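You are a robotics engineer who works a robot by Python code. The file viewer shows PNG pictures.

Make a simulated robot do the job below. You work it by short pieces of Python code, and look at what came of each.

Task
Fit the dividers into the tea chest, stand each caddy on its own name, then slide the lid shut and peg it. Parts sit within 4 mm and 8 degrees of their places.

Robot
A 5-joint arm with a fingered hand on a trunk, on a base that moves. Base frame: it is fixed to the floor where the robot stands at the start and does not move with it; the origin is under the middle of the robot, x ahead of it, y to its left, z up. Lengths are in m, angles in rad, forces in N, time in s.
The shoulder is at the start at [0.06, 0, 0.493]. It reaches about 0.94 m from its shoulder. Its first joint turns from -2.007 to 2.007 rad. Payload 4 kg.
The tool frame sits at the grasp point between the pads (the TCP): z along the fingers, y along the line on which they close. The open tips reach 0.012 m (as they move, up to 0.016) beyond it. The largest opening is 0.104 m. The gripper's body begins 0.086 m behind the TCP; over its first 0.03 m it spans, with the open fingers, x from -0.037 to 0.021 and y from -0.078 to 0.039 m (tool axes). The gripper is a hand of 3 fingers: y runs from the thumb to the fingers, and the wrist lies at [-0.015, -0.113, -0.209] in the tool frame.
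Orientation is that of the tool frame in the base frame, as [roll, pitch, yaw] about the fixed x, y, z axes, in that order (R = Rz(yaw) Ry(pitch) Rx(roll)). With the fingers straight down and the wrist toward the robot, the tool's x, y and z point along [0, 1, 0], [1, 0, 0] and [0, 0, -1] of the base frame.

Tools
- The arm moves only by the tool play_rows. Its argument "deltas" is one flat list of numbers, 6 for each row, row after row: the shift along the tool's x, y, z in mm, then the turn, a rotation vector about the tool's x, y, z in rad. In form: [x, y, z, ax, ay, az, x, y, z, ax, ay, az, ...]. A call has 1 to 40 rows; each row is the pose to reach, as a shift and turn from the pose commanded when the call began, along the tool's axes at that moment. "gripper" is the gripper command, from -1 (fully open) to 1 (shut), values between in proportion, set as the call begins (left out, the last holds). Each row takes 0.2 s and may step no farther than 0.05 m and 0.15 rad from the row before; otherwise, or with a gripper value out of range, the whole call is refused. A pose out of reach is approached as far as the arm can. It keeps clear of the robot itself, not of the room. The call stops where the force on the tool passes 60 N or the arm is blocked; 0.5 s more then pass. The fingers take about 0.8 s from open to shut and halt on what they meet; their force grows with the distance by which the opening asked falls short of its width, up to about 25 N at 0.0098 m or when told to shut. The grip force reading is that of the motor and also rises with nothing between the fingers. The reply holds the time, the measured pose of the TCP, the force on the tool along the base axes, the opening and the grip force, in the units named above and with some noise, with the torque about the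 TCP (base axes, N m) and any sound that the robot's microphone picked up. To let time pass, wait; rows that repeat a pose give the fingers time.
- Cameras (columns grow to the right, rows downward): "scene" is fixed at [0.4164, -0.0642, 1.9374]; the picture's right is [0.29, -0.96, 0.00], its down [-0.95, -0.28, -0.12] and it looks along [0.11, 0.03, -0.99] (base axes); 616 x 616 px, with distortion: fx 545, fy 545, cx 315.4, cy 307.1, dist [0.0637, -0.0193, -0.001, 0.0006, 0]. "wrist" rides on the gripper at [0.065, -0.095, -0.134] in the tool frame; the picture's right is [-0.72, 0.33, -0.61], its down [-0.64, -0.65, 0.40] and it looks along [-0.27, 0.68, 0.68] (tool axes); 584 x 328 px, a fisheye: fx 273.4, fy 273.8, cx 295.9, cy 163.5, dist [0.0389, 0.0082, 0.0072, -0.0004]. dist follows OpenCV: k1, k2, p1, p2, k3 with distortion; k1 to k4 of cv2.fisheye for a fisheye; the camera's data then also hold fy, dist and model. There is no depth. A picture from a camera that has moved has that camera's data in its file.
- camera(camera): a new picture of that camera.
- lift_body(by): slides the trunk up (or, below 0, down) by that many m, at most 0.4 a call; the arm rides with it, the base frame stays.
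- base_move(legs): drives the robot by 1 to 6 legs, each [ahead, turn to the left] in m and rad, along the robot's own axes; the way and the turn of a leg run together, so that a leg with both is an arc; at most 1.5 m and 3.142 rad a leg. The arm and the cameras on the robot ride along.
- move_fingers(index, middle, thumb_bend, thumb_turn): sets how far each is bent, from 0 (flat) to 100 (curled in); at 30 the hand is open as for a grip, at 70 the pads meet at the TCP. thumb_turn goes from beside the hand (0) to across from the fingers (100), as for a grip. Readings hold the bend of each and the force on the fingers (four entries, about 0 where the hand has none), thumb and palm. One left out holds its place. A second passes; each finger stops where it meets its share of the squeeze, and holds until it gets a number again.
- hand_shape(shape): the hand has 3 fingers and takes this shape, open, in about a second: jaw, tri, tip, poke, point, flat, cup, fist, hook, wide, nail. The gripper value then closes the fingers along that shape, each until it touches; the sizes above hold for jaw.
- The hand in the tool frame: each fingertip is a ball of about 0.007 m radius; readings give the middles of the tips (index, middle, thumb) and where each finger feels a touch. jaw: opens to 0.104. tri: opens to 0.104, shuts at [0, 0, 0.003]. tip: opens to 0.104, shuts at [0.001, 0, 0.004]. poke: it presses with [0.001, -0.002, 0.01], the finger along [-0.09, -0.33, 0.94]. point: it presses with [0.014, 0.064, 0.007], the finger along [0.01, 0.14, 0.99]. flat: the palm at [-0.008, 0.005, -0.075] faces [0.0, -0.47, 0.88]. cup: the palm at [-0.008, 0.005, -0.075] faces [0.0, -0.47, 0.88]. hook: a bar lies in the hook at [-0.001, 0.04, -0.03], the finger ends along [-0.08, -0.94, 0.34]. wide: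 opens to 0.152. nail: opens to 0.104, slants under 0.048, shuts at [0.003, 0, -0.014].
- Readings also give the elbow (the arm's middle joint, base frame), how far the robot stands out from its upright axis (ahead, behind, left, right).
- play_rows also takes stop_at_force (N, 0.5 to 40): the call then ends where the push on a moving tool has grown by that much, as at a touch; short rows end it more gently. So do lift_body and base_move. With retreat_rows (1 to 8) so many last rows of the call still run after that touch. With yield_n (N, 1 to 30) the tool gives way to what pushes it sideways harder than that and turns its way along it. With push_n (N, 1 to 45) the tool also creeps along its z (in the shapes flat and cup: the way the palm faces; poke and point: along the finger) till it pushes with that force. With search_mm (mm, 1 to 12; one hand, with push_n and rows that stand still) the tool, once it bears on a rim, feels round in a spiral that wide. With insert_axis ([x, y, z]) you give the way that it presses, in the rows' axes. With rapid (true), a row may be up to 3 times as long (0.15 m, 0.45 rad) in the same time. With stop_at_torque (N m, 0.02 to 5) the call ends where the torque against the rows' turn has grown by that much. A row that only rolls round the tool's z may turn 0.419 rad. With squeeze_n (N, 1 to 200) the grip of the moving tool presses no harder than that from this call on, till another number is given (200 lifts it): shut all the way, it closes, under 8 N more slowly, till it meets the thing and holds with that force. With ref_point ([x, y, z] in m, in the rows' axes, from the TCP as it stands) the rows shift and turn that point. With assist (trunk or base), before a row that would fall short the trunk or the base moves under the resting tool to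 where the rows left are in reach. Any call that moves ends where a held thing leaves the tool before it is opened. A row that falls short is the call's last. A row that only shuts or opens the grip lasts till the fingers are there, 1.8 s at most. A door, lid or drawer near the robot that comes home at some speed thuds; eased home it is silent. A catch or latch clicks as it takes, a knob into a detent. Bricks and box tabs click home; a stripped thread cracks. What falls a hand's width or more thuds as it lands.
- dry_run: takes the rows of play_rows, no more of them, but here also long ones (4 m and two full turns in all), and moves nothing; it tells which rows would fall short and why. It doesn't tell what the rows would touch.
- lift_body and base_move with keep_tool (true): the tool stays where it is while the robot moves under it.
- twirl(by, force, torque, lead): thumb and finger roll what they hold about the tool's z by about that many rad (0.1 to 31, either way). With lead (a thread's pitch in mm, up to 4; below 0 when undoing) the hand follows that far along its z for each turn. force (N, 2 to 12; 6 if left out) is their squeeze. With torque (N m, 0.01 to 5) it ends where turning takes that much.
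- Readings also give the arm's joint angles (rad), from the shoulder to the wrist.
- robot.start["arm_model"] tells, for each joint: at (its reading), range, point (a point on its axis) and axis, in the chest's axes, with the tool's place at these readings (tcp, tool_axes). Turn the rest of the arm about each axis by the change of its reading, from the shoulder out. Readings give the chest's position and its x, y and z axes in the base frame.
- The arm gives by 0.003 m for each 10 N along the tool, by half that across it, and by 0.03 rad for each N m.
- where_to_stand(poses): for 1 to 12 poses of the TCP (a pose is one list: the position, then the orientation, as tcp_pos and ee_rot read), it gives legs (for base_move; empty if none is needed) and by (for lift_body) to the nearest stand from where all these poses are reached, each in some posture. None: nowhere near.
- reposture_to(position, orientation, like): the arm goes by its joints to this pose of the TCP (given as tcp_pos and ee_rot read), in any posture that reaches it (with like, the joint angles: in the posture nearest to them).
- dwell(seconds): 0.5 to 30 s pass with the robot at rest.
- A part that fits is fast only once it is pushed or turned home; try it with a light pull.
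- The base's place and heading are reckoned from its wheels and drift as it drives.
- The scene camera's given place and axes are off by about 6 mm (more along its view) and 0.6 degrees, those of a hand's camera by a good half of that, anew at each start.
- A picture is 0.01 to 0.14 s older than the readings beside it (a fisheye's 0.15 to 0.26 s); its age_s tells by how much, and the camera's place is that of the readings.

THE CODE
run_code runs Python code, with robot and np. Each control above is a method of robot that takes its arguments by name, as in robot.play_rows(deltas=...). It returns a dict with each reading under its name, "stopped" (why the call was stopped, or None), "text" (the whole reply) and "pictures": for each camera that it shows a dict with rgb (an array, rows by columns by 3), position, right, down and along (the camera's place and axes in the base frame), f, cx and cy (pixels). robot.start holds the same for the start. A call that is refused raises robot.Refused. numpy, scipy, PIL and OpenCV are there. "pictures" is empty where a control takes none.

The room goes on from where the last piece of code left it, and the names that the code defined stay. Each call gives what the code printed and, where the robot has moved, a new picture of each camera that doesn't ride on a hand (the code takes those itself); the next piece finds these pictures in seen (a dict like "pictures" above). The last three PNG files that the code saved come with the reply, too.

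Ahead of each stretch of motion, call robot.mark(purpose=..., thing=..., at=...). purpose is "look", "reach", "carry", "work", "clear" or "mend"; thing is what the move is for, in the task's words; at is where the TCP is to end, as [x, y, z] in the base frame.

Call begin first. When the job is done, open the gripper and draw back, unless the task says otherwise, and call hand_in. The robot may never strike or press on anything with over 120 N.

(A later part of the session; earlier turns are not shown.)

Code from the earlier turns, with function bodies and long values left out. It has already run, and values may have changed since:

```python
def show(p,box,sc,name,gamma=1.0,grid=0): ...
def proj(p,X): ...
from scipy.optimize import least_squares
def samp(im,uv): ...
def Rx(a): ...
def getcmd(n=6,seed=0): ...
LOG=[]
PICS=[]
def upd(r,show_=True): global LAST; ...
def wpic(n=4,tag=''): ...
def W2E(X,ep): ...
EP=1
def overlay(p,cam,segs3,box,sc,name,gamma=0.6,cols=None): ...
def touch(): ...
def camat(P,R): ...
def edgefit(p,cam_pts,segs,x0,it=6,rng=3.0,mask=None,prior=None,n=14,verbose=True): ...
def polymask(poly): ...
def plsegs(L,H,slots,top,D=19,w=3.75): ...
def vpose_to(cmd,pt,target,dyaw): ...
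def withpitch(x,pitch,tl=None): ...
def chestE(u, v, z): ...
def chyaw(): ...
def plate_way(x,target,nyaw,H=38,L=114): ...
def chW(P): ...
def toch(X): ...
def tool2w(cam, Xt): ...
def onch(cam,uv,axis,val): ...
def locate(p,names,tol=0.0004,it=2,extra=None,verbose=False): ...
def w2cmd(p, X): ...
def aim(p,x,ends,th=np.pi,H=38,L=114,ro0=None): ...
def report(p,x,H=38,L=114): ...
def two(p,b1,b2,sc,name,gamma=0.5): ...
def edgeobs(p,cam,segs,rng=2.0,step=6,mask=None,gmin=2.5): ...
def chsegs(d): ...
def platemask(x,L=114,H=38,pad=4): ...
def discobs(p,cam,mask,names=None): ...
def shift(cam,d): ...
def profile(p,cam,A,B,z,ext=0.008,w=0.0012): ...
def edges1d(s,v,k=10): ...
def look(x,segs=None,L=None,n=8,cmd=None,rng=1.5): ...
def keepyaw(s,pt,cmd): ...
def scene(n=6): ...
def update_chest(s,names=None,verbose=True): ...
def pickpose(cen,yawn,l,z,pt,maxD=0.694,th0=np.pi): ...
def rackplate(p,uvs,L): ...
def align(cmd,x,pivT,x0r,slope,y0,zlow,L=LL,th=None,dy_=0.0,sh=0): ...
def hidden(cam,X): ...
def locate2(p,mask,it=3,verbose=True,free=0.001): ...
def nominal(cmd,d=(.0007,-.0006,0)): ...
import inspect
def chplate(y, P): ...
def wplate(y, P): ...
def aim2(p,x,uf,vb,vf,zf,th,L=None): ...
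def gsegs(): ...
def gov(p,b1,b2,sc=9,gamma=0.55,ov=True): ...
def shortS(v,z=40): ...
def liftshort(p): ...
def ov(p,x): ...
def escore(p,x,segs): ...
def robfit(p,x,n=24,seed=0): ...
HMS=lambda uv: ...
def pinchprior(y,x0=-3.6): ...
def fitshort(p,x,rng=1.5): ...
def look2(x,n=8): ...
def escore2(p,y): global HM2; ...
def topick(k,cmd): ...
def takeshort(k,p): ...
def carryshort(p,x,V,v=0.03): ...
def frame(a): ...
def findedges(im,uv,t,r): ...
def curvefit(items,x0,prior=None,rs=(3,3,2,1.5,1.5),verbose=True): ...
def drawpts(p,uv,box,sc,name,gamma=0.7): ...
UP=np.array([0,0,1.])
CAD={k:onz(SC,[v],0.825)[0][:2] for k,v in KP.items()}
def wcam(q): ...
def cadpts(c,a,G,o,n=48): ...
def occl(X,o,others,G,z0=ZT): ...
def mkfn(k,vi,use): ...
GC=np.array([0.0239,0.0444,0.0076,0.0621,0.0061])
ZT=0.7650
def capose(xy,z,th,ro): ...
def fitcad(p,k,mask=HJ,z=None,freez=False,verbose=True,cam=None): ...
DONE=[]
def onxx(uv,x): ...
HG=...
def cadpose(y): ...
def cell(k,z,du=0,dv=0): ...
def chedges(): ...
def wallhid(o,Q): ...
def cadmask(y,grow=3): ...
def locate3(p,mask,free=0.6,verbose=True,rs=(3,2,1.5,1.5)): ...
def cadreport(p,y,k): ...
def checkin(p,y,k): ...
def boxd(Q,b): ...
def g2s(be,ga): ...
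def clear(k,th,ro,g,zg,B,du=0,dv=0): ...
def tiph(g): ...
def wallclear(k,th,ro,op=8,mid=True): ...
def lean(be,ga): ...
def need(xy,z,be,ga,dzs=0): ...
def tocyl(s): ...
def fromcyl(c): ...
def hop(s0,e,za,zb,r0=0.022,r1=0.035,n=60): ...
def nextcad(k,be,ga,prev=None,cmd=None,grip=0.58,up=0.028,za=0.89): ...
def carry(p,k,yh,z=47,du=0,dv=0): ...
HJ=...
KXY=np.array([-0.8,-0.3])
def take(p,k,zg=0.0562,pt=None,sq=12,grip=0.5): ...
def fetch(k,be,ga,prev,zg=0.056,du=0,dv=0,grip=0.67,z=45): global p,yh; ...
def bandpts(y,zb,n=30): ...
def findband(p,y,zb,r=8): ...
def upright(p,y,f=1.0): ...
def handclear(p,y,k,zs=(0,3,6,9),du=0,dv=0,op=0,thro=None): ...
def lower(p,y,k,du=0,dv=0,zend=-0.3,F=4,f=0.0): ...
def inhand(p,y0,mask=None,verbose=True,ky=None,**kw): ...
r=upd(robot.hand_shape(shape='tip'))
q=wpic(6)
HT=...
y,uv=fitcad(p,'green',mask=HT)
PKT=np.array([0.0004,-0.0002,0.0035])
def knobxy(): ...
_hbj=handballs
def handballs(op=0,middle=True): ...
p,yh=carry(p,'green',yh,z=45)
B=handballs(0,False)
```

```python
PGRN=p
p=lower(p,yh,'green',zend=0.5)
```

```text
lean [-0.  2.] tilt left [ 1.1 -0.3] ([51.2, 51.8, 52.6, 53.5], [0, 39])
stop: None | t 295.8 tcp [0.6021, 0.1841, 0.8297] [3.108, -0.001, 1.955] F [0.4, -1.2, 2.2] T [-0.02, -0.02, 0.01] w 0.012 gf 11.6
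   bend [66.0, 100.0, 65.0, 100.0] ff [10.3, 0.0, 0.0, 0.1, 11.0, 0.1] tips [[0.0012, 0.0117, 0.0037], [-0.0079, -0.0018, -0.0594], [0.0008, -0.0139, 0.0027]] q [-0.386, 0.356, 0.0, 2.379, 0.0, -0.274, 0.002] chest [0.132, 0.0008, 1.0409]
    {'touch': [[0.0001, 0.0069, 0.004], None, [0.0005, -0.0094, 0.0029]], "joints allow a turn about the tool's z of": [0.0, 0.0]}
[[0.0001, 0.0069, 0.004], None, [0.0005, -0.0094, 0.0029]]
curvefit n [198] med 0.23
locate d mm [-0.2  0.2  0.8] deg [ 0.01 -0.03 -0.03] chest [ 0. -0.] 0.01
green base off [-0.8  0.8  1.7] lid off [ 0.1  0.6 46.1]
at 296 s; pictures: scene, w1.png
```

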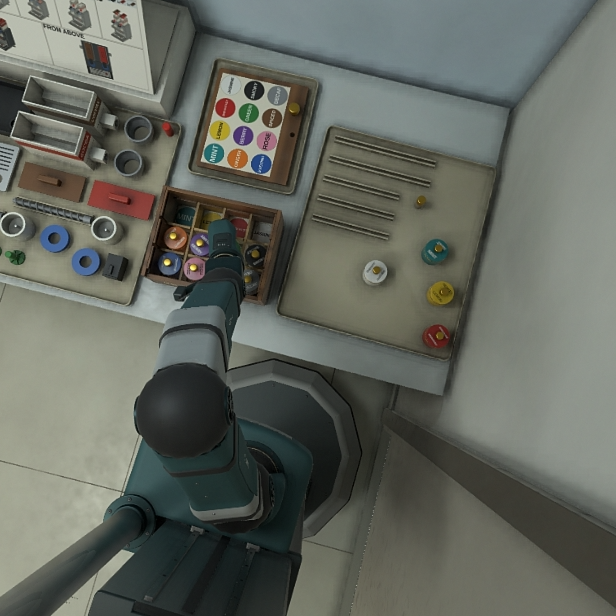

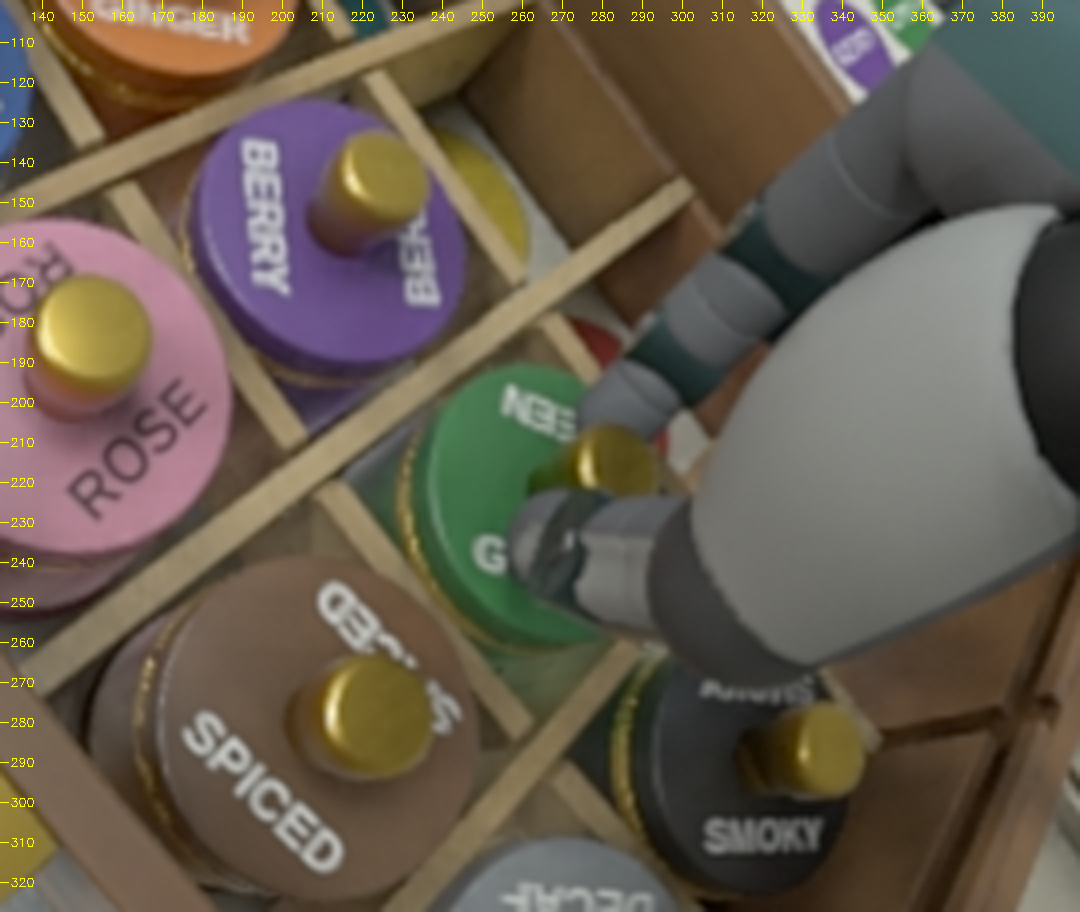

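```python
PKC=np.array([0.0002,-0.0006,0.0035]); CO=np.array([-0.0015,0,0])
print([ (k,round(wallclear(k,*lean(*o)[:2],op=4,mid=False),1)) for k,o in(('lemon',(-8,6)),('breakfast',(-10,6)),('mint',(0,8)))])
fetch('lemon',-8,6,'green',zg=0.0565,du=-2,z=45,grip=0.68)
```

```text
[('lemon', np.float64(34.9)), ('breakfast', np.float64(25.7)), ('mint', np.float64(54.4))]
stop: None | t 296.5 tcp [0.603, 0.1839, 0.8304] [3.108, -0.001, 1.955] F [0.3, 1.1, 1.1] T [0.01, 0.01, 0.0] w 0.0152 gf 0.0
   bend [64.0, 100.0, 64.0, 100.0] ff [0.1, 0.0, 0.0, 0.1, 0.2, 0.0] tips [[0.0007, 0.0145, 0.004], [-0.0079, -0.0018, -0.0594], [0.0001, -0.0158, 0.003]] q [-0.386, 0.358, 0.0, 2.379, 0.0, -0.274, 0.002] chest [0.1322, 0.0009, 1.0408]
    {'mean force': [-0.18, -0.4, 1.64], "joints allow a turn about the tool's z of": [0.0, 0.0]}
stop: None | t 300.4 tcp [0.6444, -0.2718, 0.8537] [3.036, 0.137, 1.161] F [0.4, 0.0, -0.3] T [-0.01, -0.02, 0.02] w 0.0169 gf 0.1
   bend [63.0, 93.0, 63.0, 100.0] ff [0.0, 0.0, 0.0, 0.1, 0.1, 0.0] tips [[0.0015, 0.0146, 0.0044], [-0.0091, -0.0034, -0.0467], [0.0002, -0.0173, 0.0024]] q [0.557, 0.436, 0.0, 2.161, 0.0, -0.215, -0.201] chest [0.1321, 0.0007, 1.0408]
    {'mean force': [-0.08, -0.51, -0.28], "joints allow a turn about the tool's z of": [0.0, 0.0]}
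curvefit n [43] med 0.48
lemon [ 644.1 -271.1  765. ] vs plan [ 0.5 -0.4  0. ]
stop: None | t 301.6 tcp [0.6454, -0.2726, 0.8263] [3.036, 0.137, 1.161] F [1.0, -0.2, -0.4] T [0.0, 0.02, -0.02] w 0.026 gf 0.0
   bend [60.0, 93.0, 60.0, 100.0] ff [0.0, 0.0, 0.0, 0.0, 0.0, 0.0] tips [[-0.0006, 0.0204, 0.0044], [-0.0091, -0.0034, -0.0467], [0.0004, -0.0209, 0.0027]] q [0.557, 0.506, 0.0, 2.157, 0.0, -0.281, -0.201] chest [0.1322, 0.0006, 1.0408]
    {"joints allow a turn about the tool's z of": [0.0, 0.0]}
stop: None | t 303.3 tcp [0.6452, -0.2723, 0.8263] [3.036, 0.137, 1.162] F [0.2, 0.0, 0.7] T [-0.03, 0.03, 0.01] w 0.0088 gf 11.8
   bend [68.0, 97.0, 64.0, 100.0] ff [11.2, 0.0, 0.0, 0.1, 11.3, 0.0] tips [[0.0018, 0.0092, 0.0044], [-0.0089, -0.0036, -0.0528], [0.0001, -0.0155, 0.0031]] q [0.557, 0.506, 0.0, 2.159, 0.0, -0.281, -0.201] chest [0.1322, 0.0008, 1.0408]
    {'mean force': [-0.18, 0.02, 0.25], 'touch': [[0.0024, 0.0041, 0.0041], None, [0.0, -0.0104, 0.0039]], "joints allow a turn about the tool's z of": [0.0, 0.0]}
touch centre 1.2 -3.1 in hand [ 0.  -1.6  8.8] [7.3 9.2] dR 0.32 [1243, 1241, 1240, 1240, 1239, 1239]
upright would be [5.9 8. ]
stop: None | t 308.4 tcp [0.6533, 0.2459, 0.8773] [3.034, 0.141, 2.192] F [-1.2, 0.0, -0.8] T [-0.01, -0.01, 0.0] w 0.0081 gf 11.8
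   bend [68.0, 100.0, 64.0, 100.0] ff [11.3, 0.1, 0.0, 0.0, 11.3, 0.0] tips [[0.0018, 0.0092, 0.0044], [-0.0085, -0.0038, -0.0585], [0.0011, -0.0158, 0.0027]] q [-0.473, 0.365, 0.0, 2.178, 0.0, -0.164, -0.204] chest [0.1321, 0.0008, 1.0408]
    {'mean force': [0.36, 0.16, -0.82], 'touch': [[0.0019, 0.0047, 0.0038], None, [0.0009, -0.0104, 0.0039]], "joints allow a turn about the tool's z of": [0.0, 0.0]}
touch centre 1.4 -2.8 in hand [ 0.8 -1.4  8.4] [5.8 9.5] dR 0.58 [1233, 1224, 1218, 1217, 1214, 1197]
curvefit n [142] med 0.17
locate d mm [ 0.1 -0.  -0.4] deg [ 0.18 -0.31  0.07] chest [-0.  0.] -0.03
lemon base off [-0.9  2.3 44.9] lid off [-0.6  1.2 89.2]
hand clearance at the seat ([5.6, 5.6, 5.6, 5.8], [0, 7])
at 308 s; pictures: scene, w0.png, w2.png, w1.png
```

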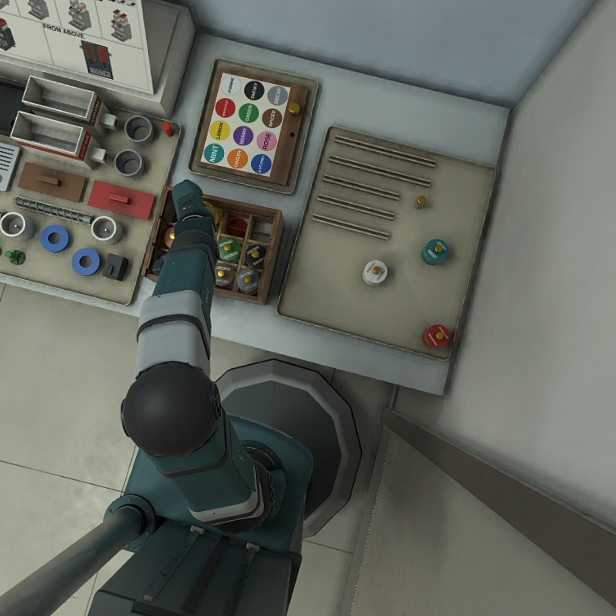

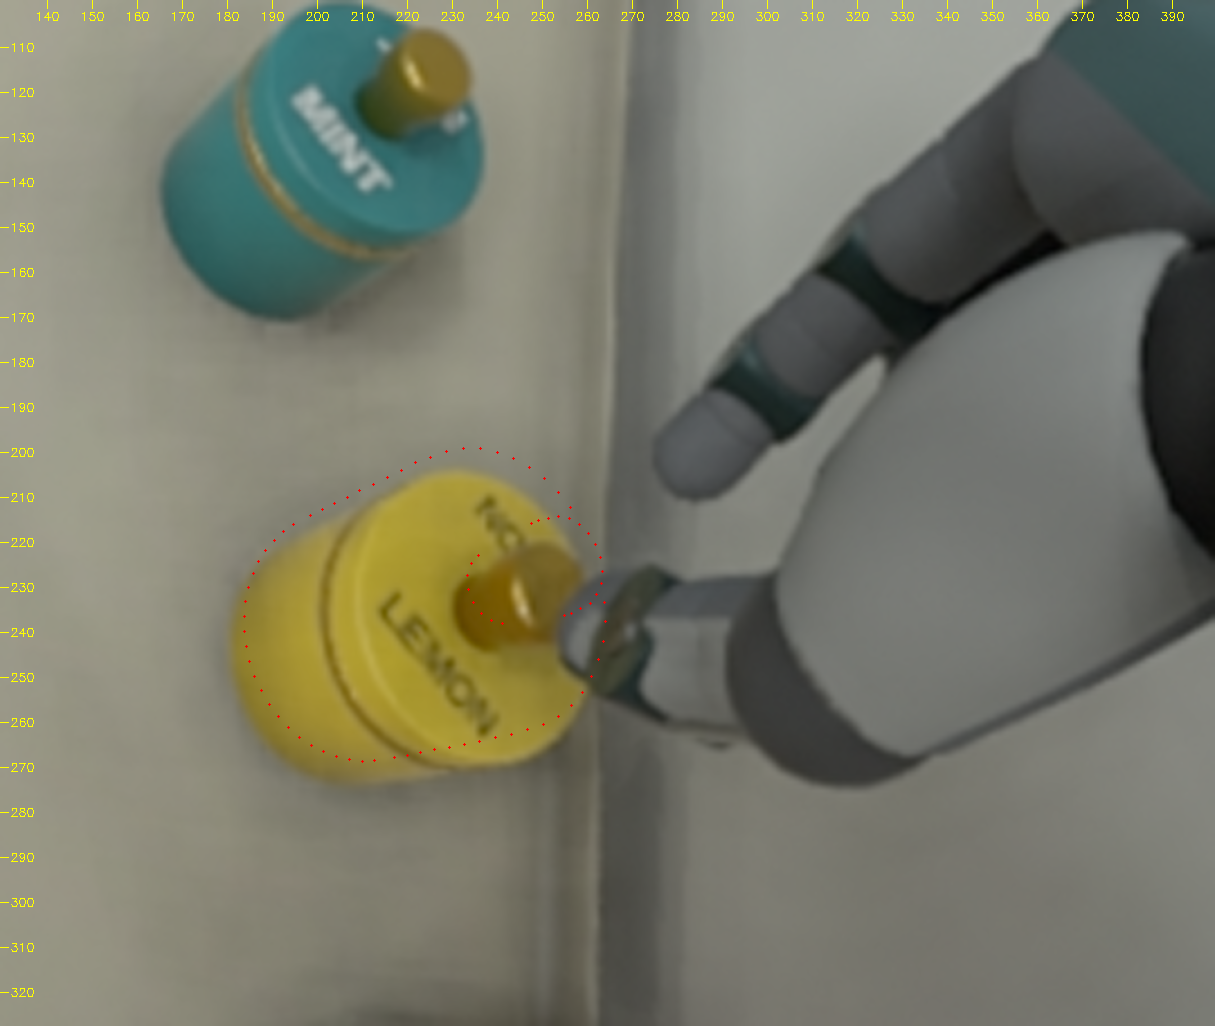

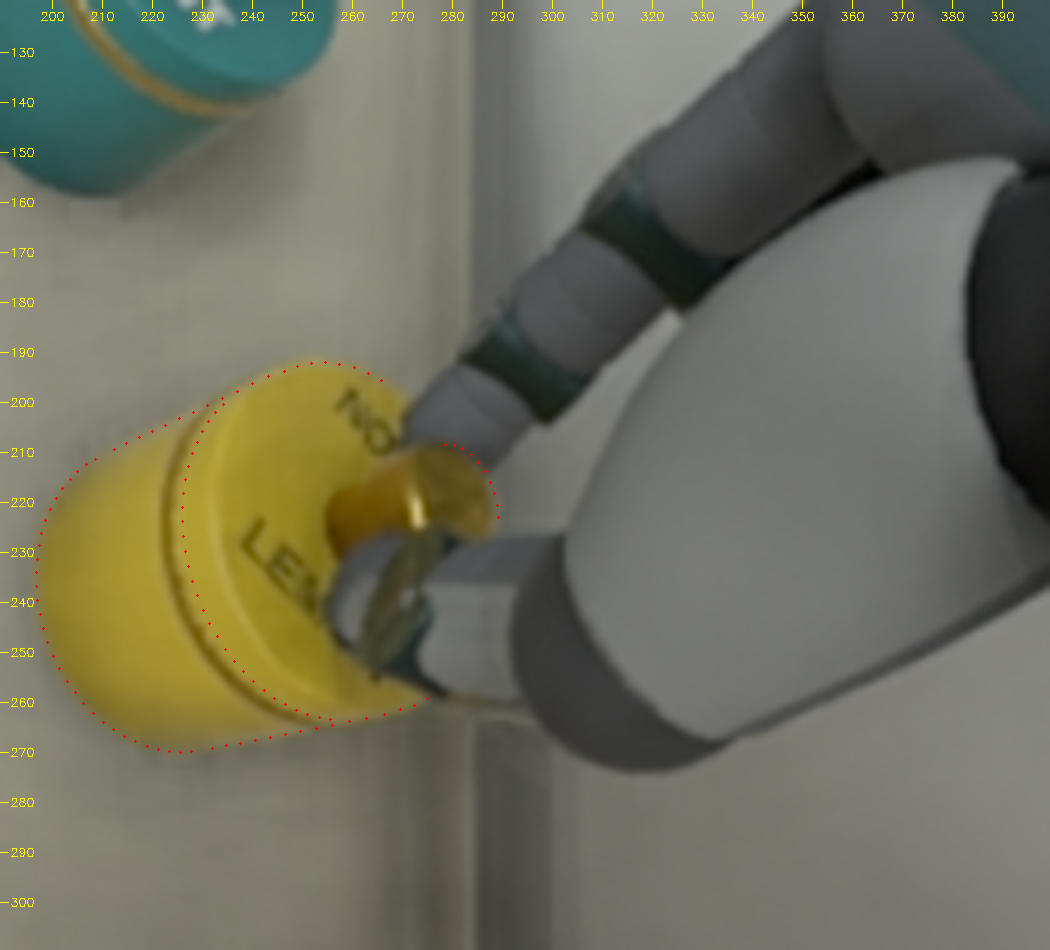

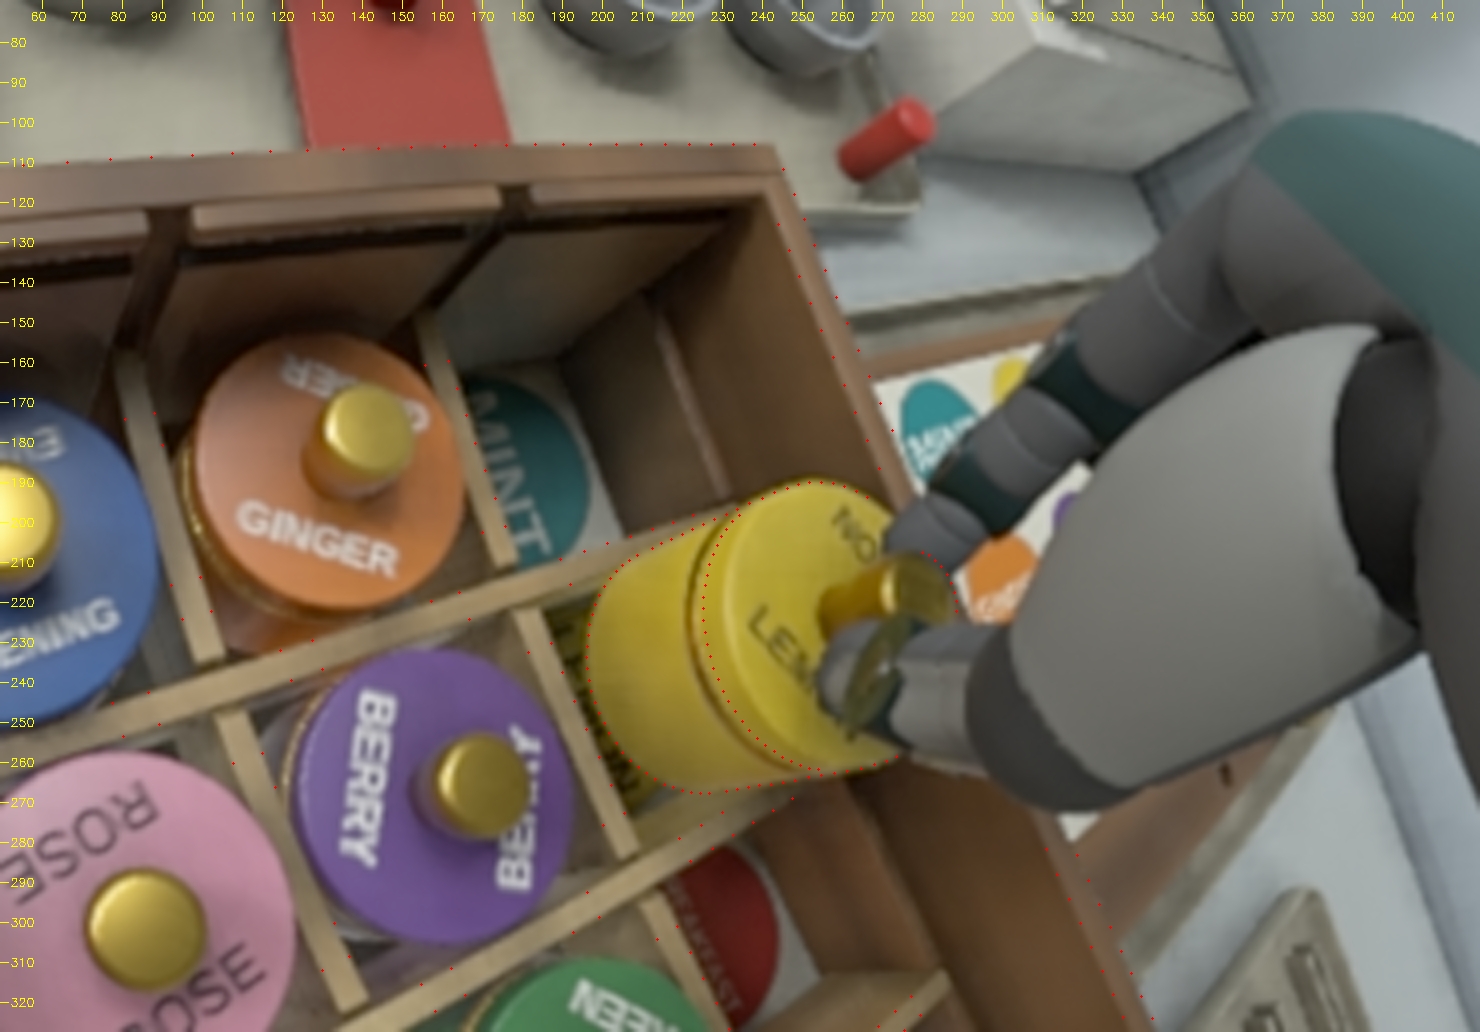

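```python
src=inspect.getsource(inhand).replace("ky=None,**kw","ky=None,band=1.0,**kw").replace("ky=0.5*ky_","ky=0.85*ky_").replace(".sum()*0.7",".sum()*0.7*band").replace("[ok]*0.5]","[ok]*0.5*band]").replace("(2,3.5,5,6.5)","(2,3.5,5,6.5,8)"); exec(src)
yh=inhand(p,yh,band=0); cm=cadmask(yh); locate3(p,lambda uv:HG(uv)|cm(uv)); cadreport(p,yh,'lemon'); print(handclear(p,yh,'lemon',du=-0.8))
drawpts(p,p['cuv'],(180,150,320,290),7,'w2.png')
def fitcad(p,k,mask=None,verbose=True,**kw):
    mask=mask or HJ; cam=camat(*p['cmd']); c0=W2E(np.r_[CAD[k],ZT],EP); X,T,Kd,ok=cadpts(c0,UP,GC,cam['position']); use=~occl(X,cam['position'],[W2E(np.r_[CAD[j],ZT],EP) for j in CAD if j!=k and j not in DONE],GC); im=p['rgb']
    def fn(y):
        X,T,Kd,ok=cadpts(np.r_[y/1000,c0[2]],UP,GC,cam['position']); return cam,X,T,ok&use
    def score(y):
        _,X,T,ok=fn(y); uv=proj(cam,X); t=proj(cam,X+0.0003*T)-uv; t/=np.linalg.norm(t,axis=1,keepdims=True); nr=np.c_[-t[:,1],t[:,0]]; ok=ok&~mask(uv)
        return np.minimum(np.linalg.norm(samp(im,uv+nr)-samp(im,uv-nr),axis=1)[ok],25).sum()
    y0=max((c0[:2]*1000+[a,b] for a in range(-7,8) for b in range(-7,8)),key=score)
    y=curvefit([(im,mask,fn)],y0,rs=(2,1.5,1.5),verbose=verbose)
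    if verbose: print(k,np.round(y,1),'vs plan',np.round(y-c0[:2]*1000,1))
    _,X,T,ok=fn(y); return np.r_[y/1000,c0[2]],proj(cam,X[ok])
print(PICS[-3]['tcp'][0]); fitcad(PICS[-3],'lemon'); fitcad(PICS[-3],'mint');
```

```text
touch centre 1.4 -2.8 in hand [ 1.6 -2.4  7.4] [5.  8.8] dR 0.44 [1029, 1016, 1016, 1016, 1016, 1015]
curvefit n [142] med 0.17
locate d mm [ 0.1 -0.  -0.4] deg [ 0.18 -0.31  0.05] chest [-0.  0.] -0.02
lemon base off [-1.3  2.4 45.6] lid off [-1.9  1.4 90. ]
([5.6, 5.6, 5.6, 5.7], [0, 7])
[ 0.6444 -0.2718  0.8537]
curvefit n [70] med 0.2
lemon [ 639.  -269.1] vs plan [-4.7  1.6]
curvefit n [79] med 0.26
mint [ 722.3 -234.5] vs plan [-4.6  1.4]
at 308 s; pictures: w2.png
```

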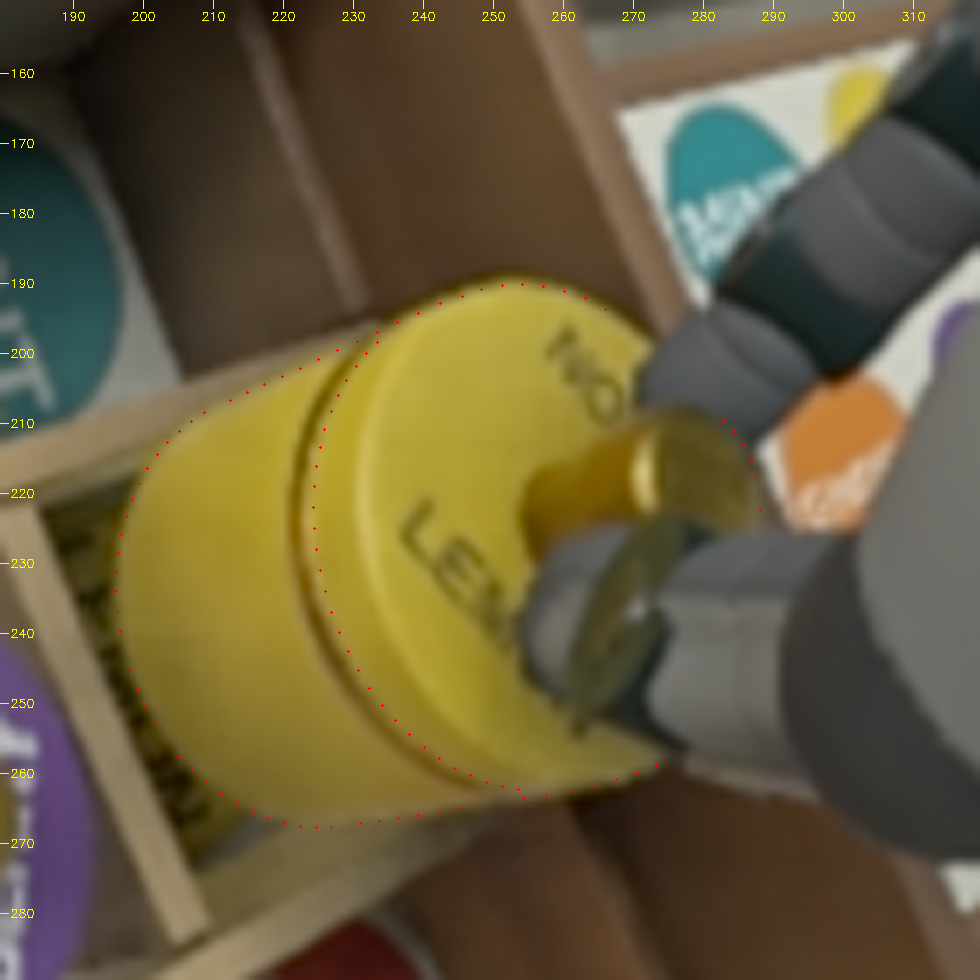

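```python
PLEM=p
p=lower(p,yh,'lemon',du=-0.7,zend=0.5)
```

```text
lean [-8.  6.] tilt left [-0.7 -1.3] ([5.5, 5.5, 5.5, 5.6], [0, 7])
stop: None | t 310.8 tcp [0.6531, 0.2433, 0.8346] [3.036, 0.142, 2.192] F [0.4, -1.1, -0.6] T [0.03, -0.01, 0.0] w 0.0081 gf 12.2
   bend [68.0, 100.0, 64.0, 100.0] ff [11.6, 0.0, 0.0, 0.0, 11.1, 0.0] tips [[0.0018, 0.0092, 0.0044], [-0.0085, -0.0038, -0.0585], [0.0011, -0.0158, 0.0027]] q [-0.469, 0.471, 0.0, 2.185, 0.0, -0.279, -0.206] chest [0.1322, 0.0008, 1.0408]
    {'touch': [[0.0018, 0.0056, 0.0039], None, [0.001, -0.0115, 0.0045]], "joints allow a turn about the tool's z of": [0.0, 0.0]}
[[0.0018, 0.0056, 0.0039], None, [0.001, -0.0115, 0.0045]]
curvefit n [132] med 0.22
locate d mm [-0.6 -0.   0.5] deg [ 0.1  -0.26  0.15] chest [0.1 0. ] -0.04
lemon base off [-1.6  0.4  2. ] lid off [-2.1 -0.6 46.4]
at 311 s; pictures: scene, w1.png
```

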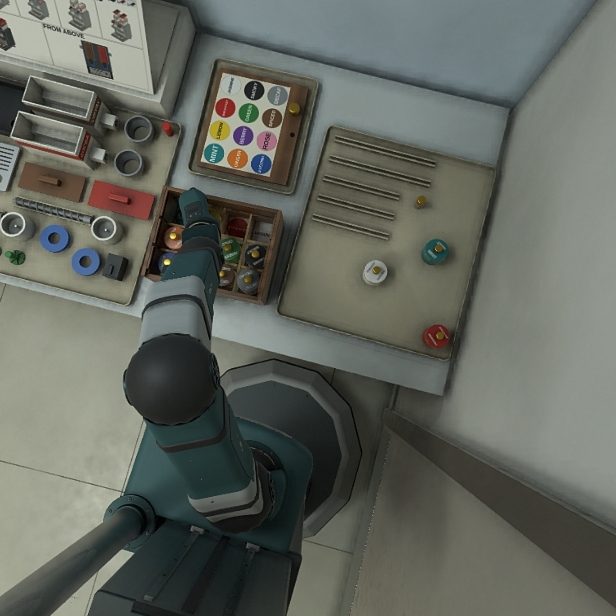

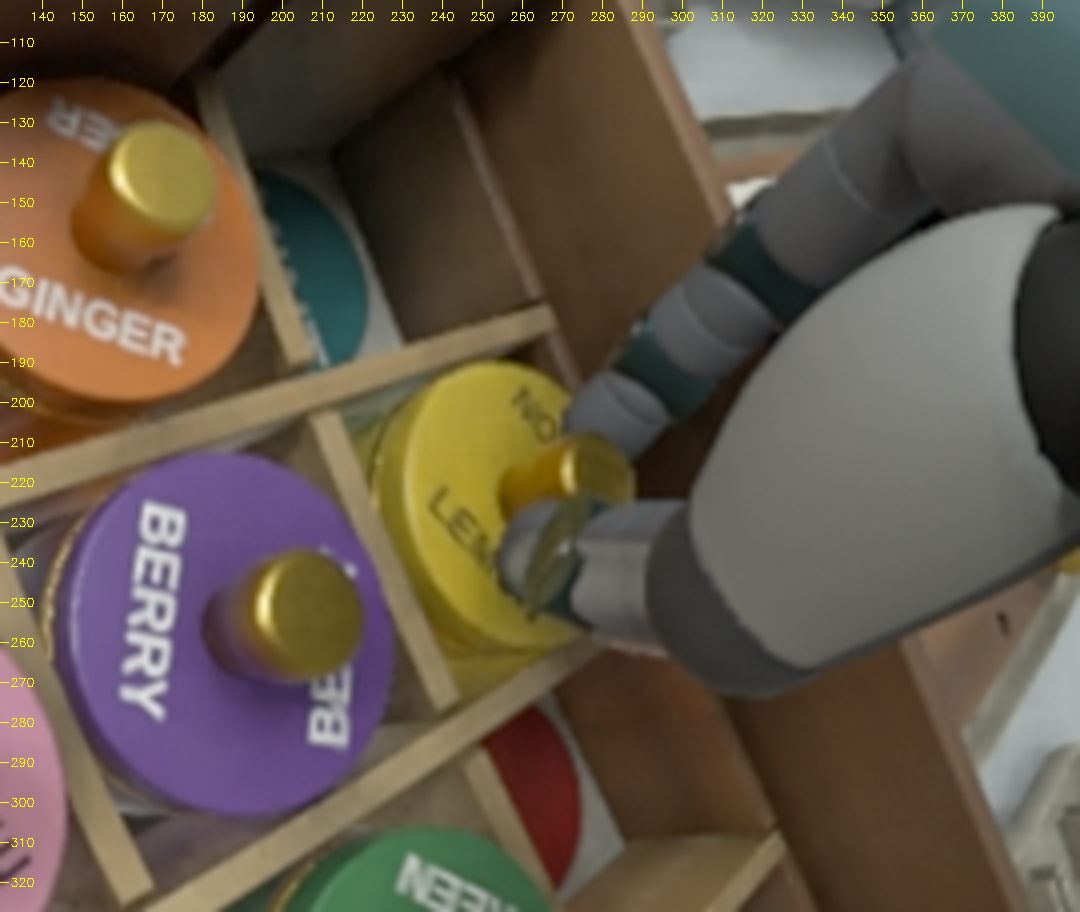

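```python
src=inspect.getsource(fetch).replace(">0.004",">0.0075"); exec(src)
CO=np.array([-0.003,0.001,0])
fetch('breakfast',-10,6,'lemon',zg=0.0562,du=-2,z=45,grip=0.63)
```

```text
stop: None | t 312.1 tcp [0.653, 0.2433, 0.8348] [3.036, 0.142, 2.192] F [0.0, 0.3, 0.1] T [-0.02, 0.02, -0.01] w 0.0165 gf 0.2
   bend [62.0, 96.0, 63.0, 100.0] ff [0.0, 0.0, 0.1, 0.1, 0.0, 0.0] tips [[0.0011, 0.0176, 0.0042], [-0.0089, -0.004, -0.0521], [0.0001, -0.0184, 0.0033]] q [-0.469, 0.471, 0.0, 2.187, 0.0, -0.278, -0.206] chest [0.1322, 0.0009, 1.0408]
    {'mean force': [0.21, 0.09, -0.2], "joints allow a turn about the tool's z of": [0.0, 0.0]}
stop: None | t 316.8 tcp [0.5519, -0.2849, 0.8522] [3.036, 0.173, 1.072] F [0.0, -0.3, -0.1] T [-0.03, -0.03, 0.0] w 0.0161 gf 0.1
   bend [62.0, 93.0, 63.0, 100.0] ff [0.0, 0.0, 0.0, 0.1, 0.0, 0.0] tips [[0.0001, 0.0159, 0.0047], [-0.0094, -0.0035, -0.0469], [0.0001, -0.0184, 0.0033]] q [0.684, 0.311, 0.0, 2.395, 0.0, -0.332, -0.253] chest [0.1322, 0.0007, 1.0408]
    {'mean force': [0.35, -0.19, -0.13], "joints allow a turn about the tool's z of": [0.0, 0.0]}
curvefit n [73] med 0.18
breakfast [ 550.8 -285.4] vs plan [-2.9  0.7]
stop: None | t 317.9 tcp [0.5515, -0.2853, 0.8251] [3.035, 0.174, 1.072] F [-0.3, 0.3, 1.5] T [0.03, 0.04, 0.05] w 0.0219 gf 0.1
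   bend [59.0, 93.0, 61.0, 100.0] ff [0.0, 0.0, 0.1, 0.1, 1.2, 0.1] tips [[0.0003, 0.0199, 0.0051], [-0.0094, -0.0035, -0.0469], [-0.0002, -0.0209, 0.0039]] q [0.684, 0.394, 0.0, 2.393, 0.0, -0.414, -0.253] chest [0.1323, 0.0006, 1.0408]
    {'touch': [None, None, [0.003, -0.024, 0.012]], "joints allow a turn about the tool's z of": [0.0, 0.0]}
stop: None | t 319.2 tcp [0.5511, -0.285, 0.8248] [3.036, 0.173, 1.072] F [-0.4, -0.1, 0.3] T [0.02, 0.01, -0.03] w 0.0076 gf 12.2
   bend [65.0, 96.0, 66.0, 100.0] ff [11.7, 0.0, 0.1, 0.0, 11.5, 0.0] tips [[0.0008, 0.0124, 0.0046], [-0.0082, -0.0038, -0.0519], [0.0002, -0.0129, 0.0028]] q [0.684, 0.394, 0.0, 2.393, 0.0, -0.415, -0.253] chest [0.1322, 0.0007, 1.0408]
    {'mean force': [-0.3, -0.06, 0.47], 'touch': [[0.0006, 0.0076, 0.0039], None, [0.0008, -0.0073, 0.0039]], "joints allow a turn about the tool's z of": [0.0, 0.0]}
touch centre 0.7 0.1 in hand [2.  0.1 6.7] [6.  9.6] dR 0.06 [1158, 1156, 1145, 1145, 1145, 1144]
upright would be [ 5.9 10. ]
stop: None | t 324.0 tcp [0.6556, 0.1857, 0.8769] [3.036, 0.172, 2.119] F [0.4, 0.6, -1.3] T [0.0, -0.05, 0.02] w 0.0076 gf 12.1
   bend [65.0, 100.0, 66.0, 100.0] ff [11.3, 0.1, 0.0, 0.0, 10.8, 0.0] tips [[0.0005, 0.0114, 0.0042], [-0.0077, -0.0021, -0.058], [0.0002, -0.0129, 0.0028]] q [-0.368, 0.319, 0.0, 2.258, 0.0, -0.201, -0.25] chest [0.1322, 0.0008, 1.0408]
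    {'mean force': [0.04, 0.18, -1.2], 'touch': [[0.001, 0.0074, 0.0045], None, [0.0013, -0.0084, 0.0034]], "joints allow a turn about the tool's z of": [0.0, 0.0]}
touch centre 1.2 -0.5 in hand [ 2.3 -0.4  5.4] [4.6 9.3] dR 0.5 [1129, 1128, 1127, 1126, 1124, 1124]
curvefit n [182] med 0.16
locate d mm [-0.5  0.1  0.2] deg [ 0.24 -0.11 -0.16] chest [ 0.1 -0. ] 0.04
breakfast base off [-2.   1.3 46.3] lid off [-3.2  1.1 90.7]
hand clearance at the seat ([5.9, 5.9, 5.9, 5.9], [0, 7])
at 324 s; pictures: scene, w0.png, w2.png, w1.png
```

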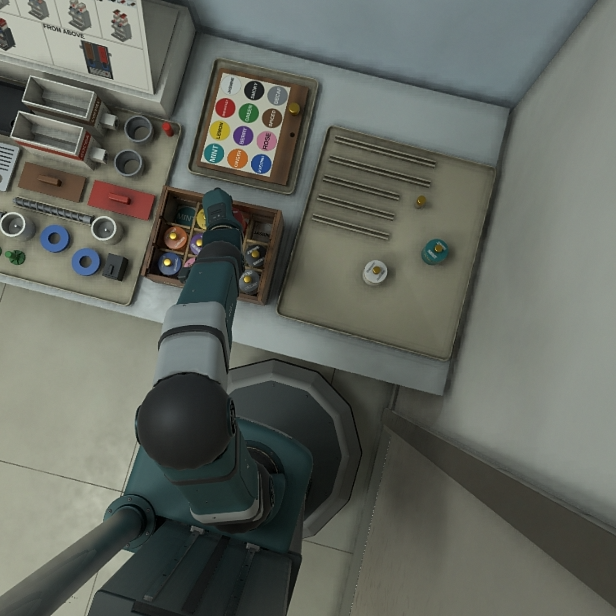

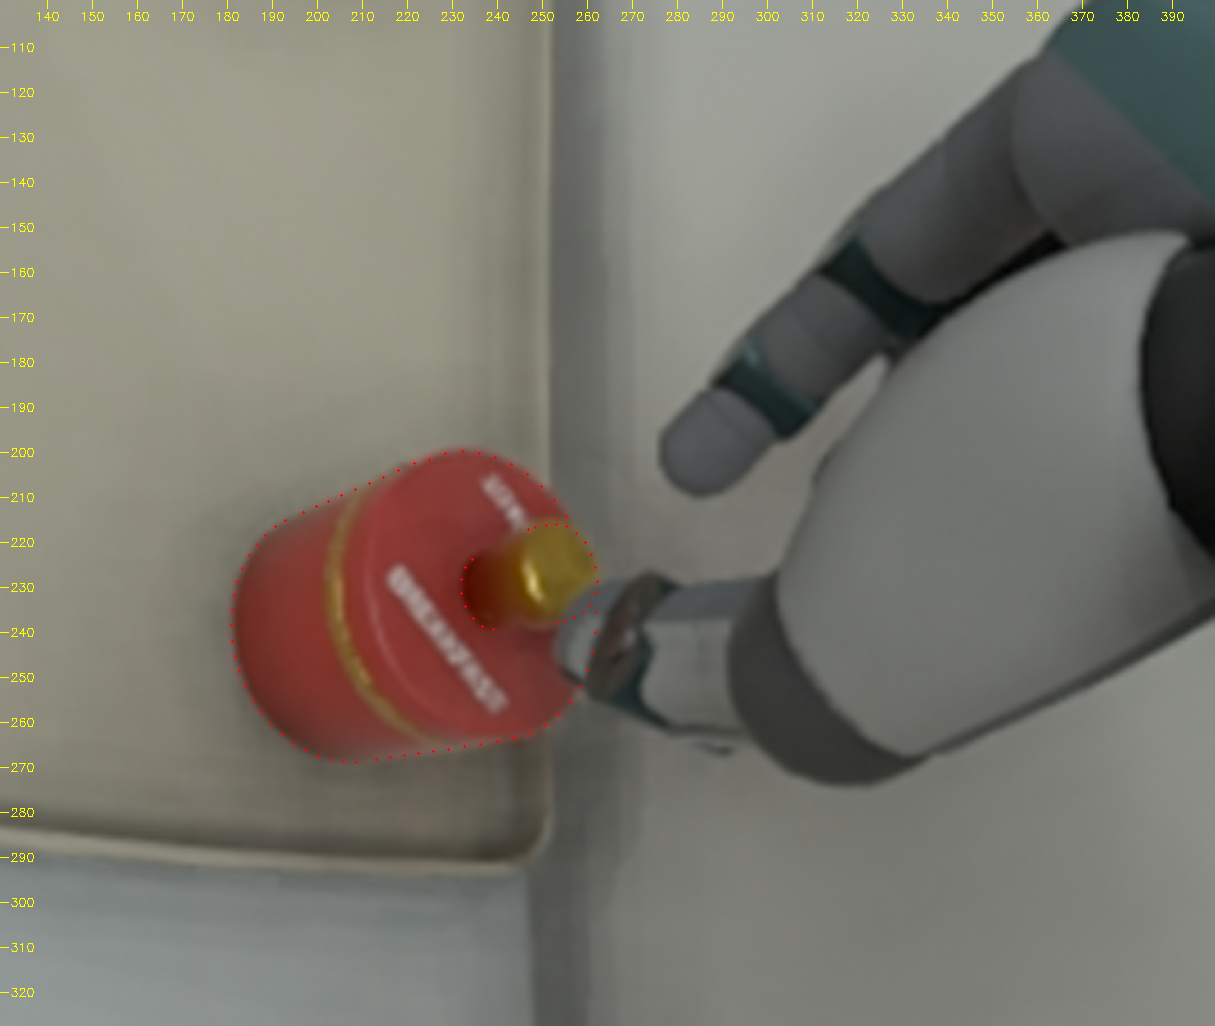

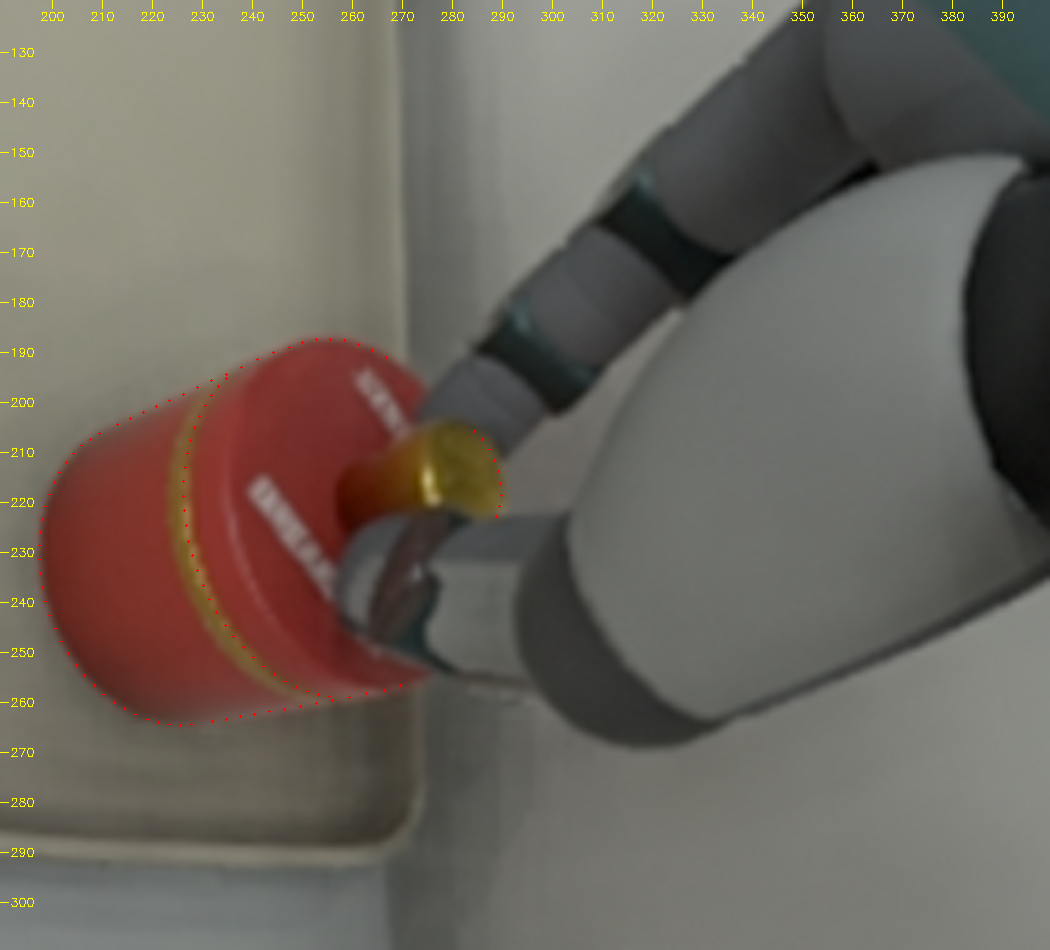

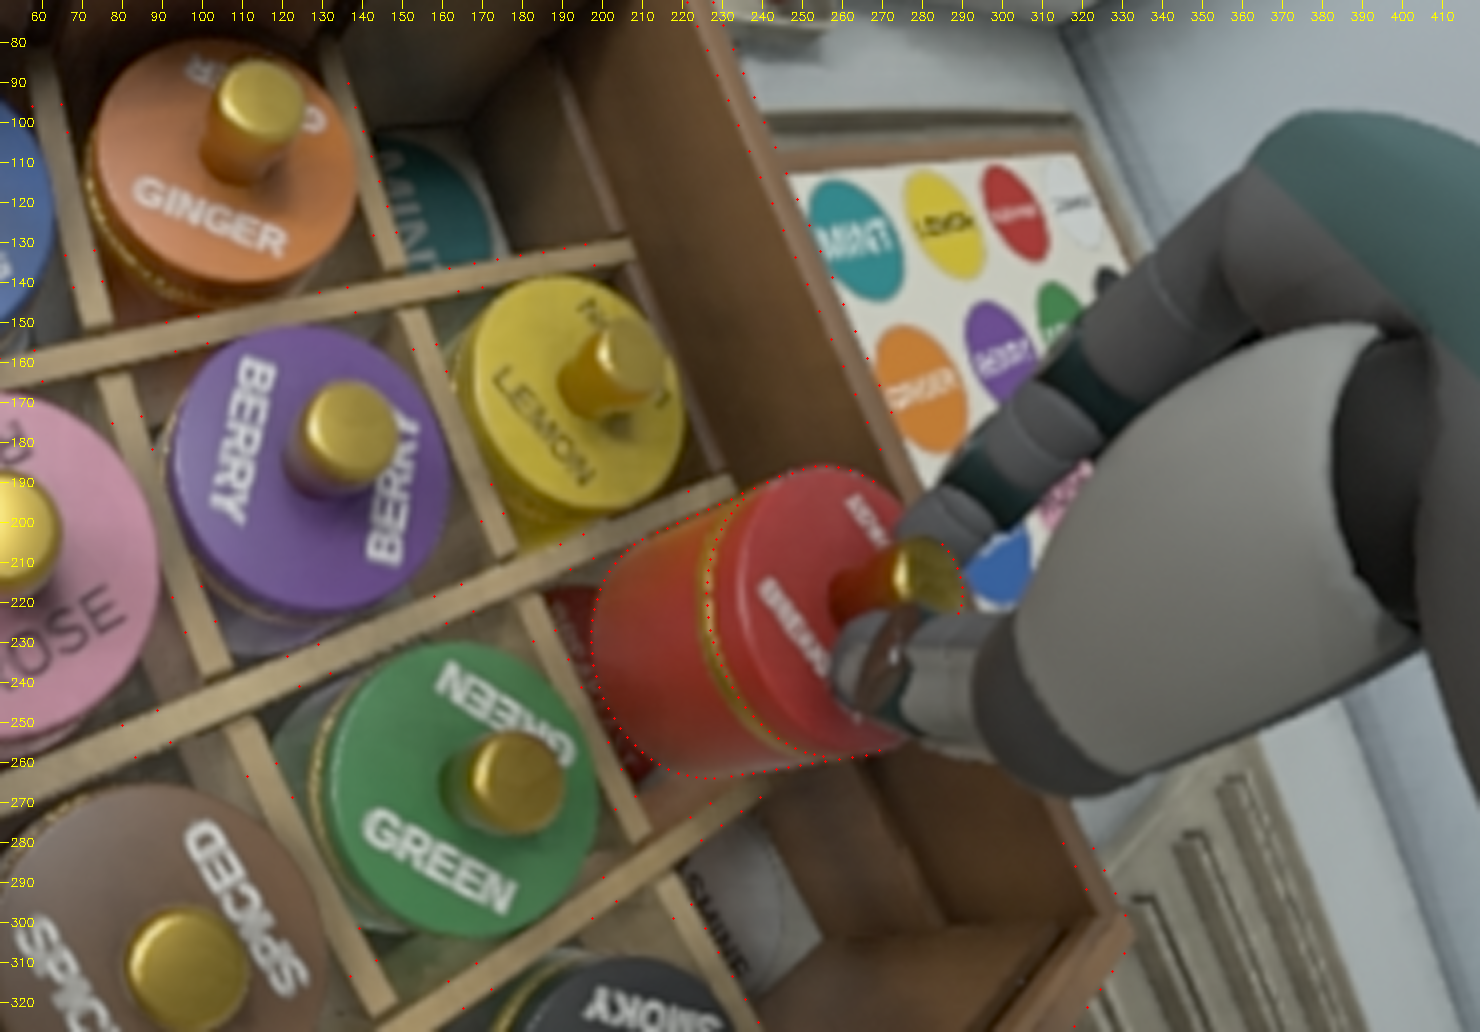

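```python
import inspect
p=lower(p,yh,'breakfast',du=-0.5,zend=0.5)
```

```text
lean [-10.   6.] tilt left [-1.6 -0.2] ([6.4, 6.4, 6.4, 6.4], [0, 7])
stop: None | t 326.4 tcp [0.6581, 0.1863, 0.8323] [3.036, 0.174, 2.119] F [-0.2, -0.6, 1.6] T [-0.01, 0.04, 0.03] w 0.0072 gf 12.2
   bend [65.0, 100.0, 67.0, 100.0] ff [12.0, 0.0, 0.0, 0.0, 11.4, 0.0] tips [[0.0011, 0.0115, 0.0044], [-0.0072, -0.0014, -0.0592], [0.0002, -0.0129, 0.0028]] q [-0.367, 0.443, 0.0, 2.257, 0.0, -0.323, -0.251] chest [0.1321, 0.0009, 1.0409]
    {'touch': [[0.0003, 0.0082, 0.0035], None, [0.0011, -0.0084, 0.0036]], "joints allow a turn about the tool's z of": [0.0, 0.0]}
[[0.0003, 0.0082, 0.0035], None, [0.0011, -0.0084, 0.0036]]
curvefit n [132] med 0.19
locate d mm [0.2 0.5 1.1] deg [ 0.26 -0.06  0.05] chest [-0.  -0.1] -0.03
breakfast base off [0.7 0.3 2.1] lid off [-0.6  0.2 46.5]
at 326 s; pictures: scene, w1.png
```

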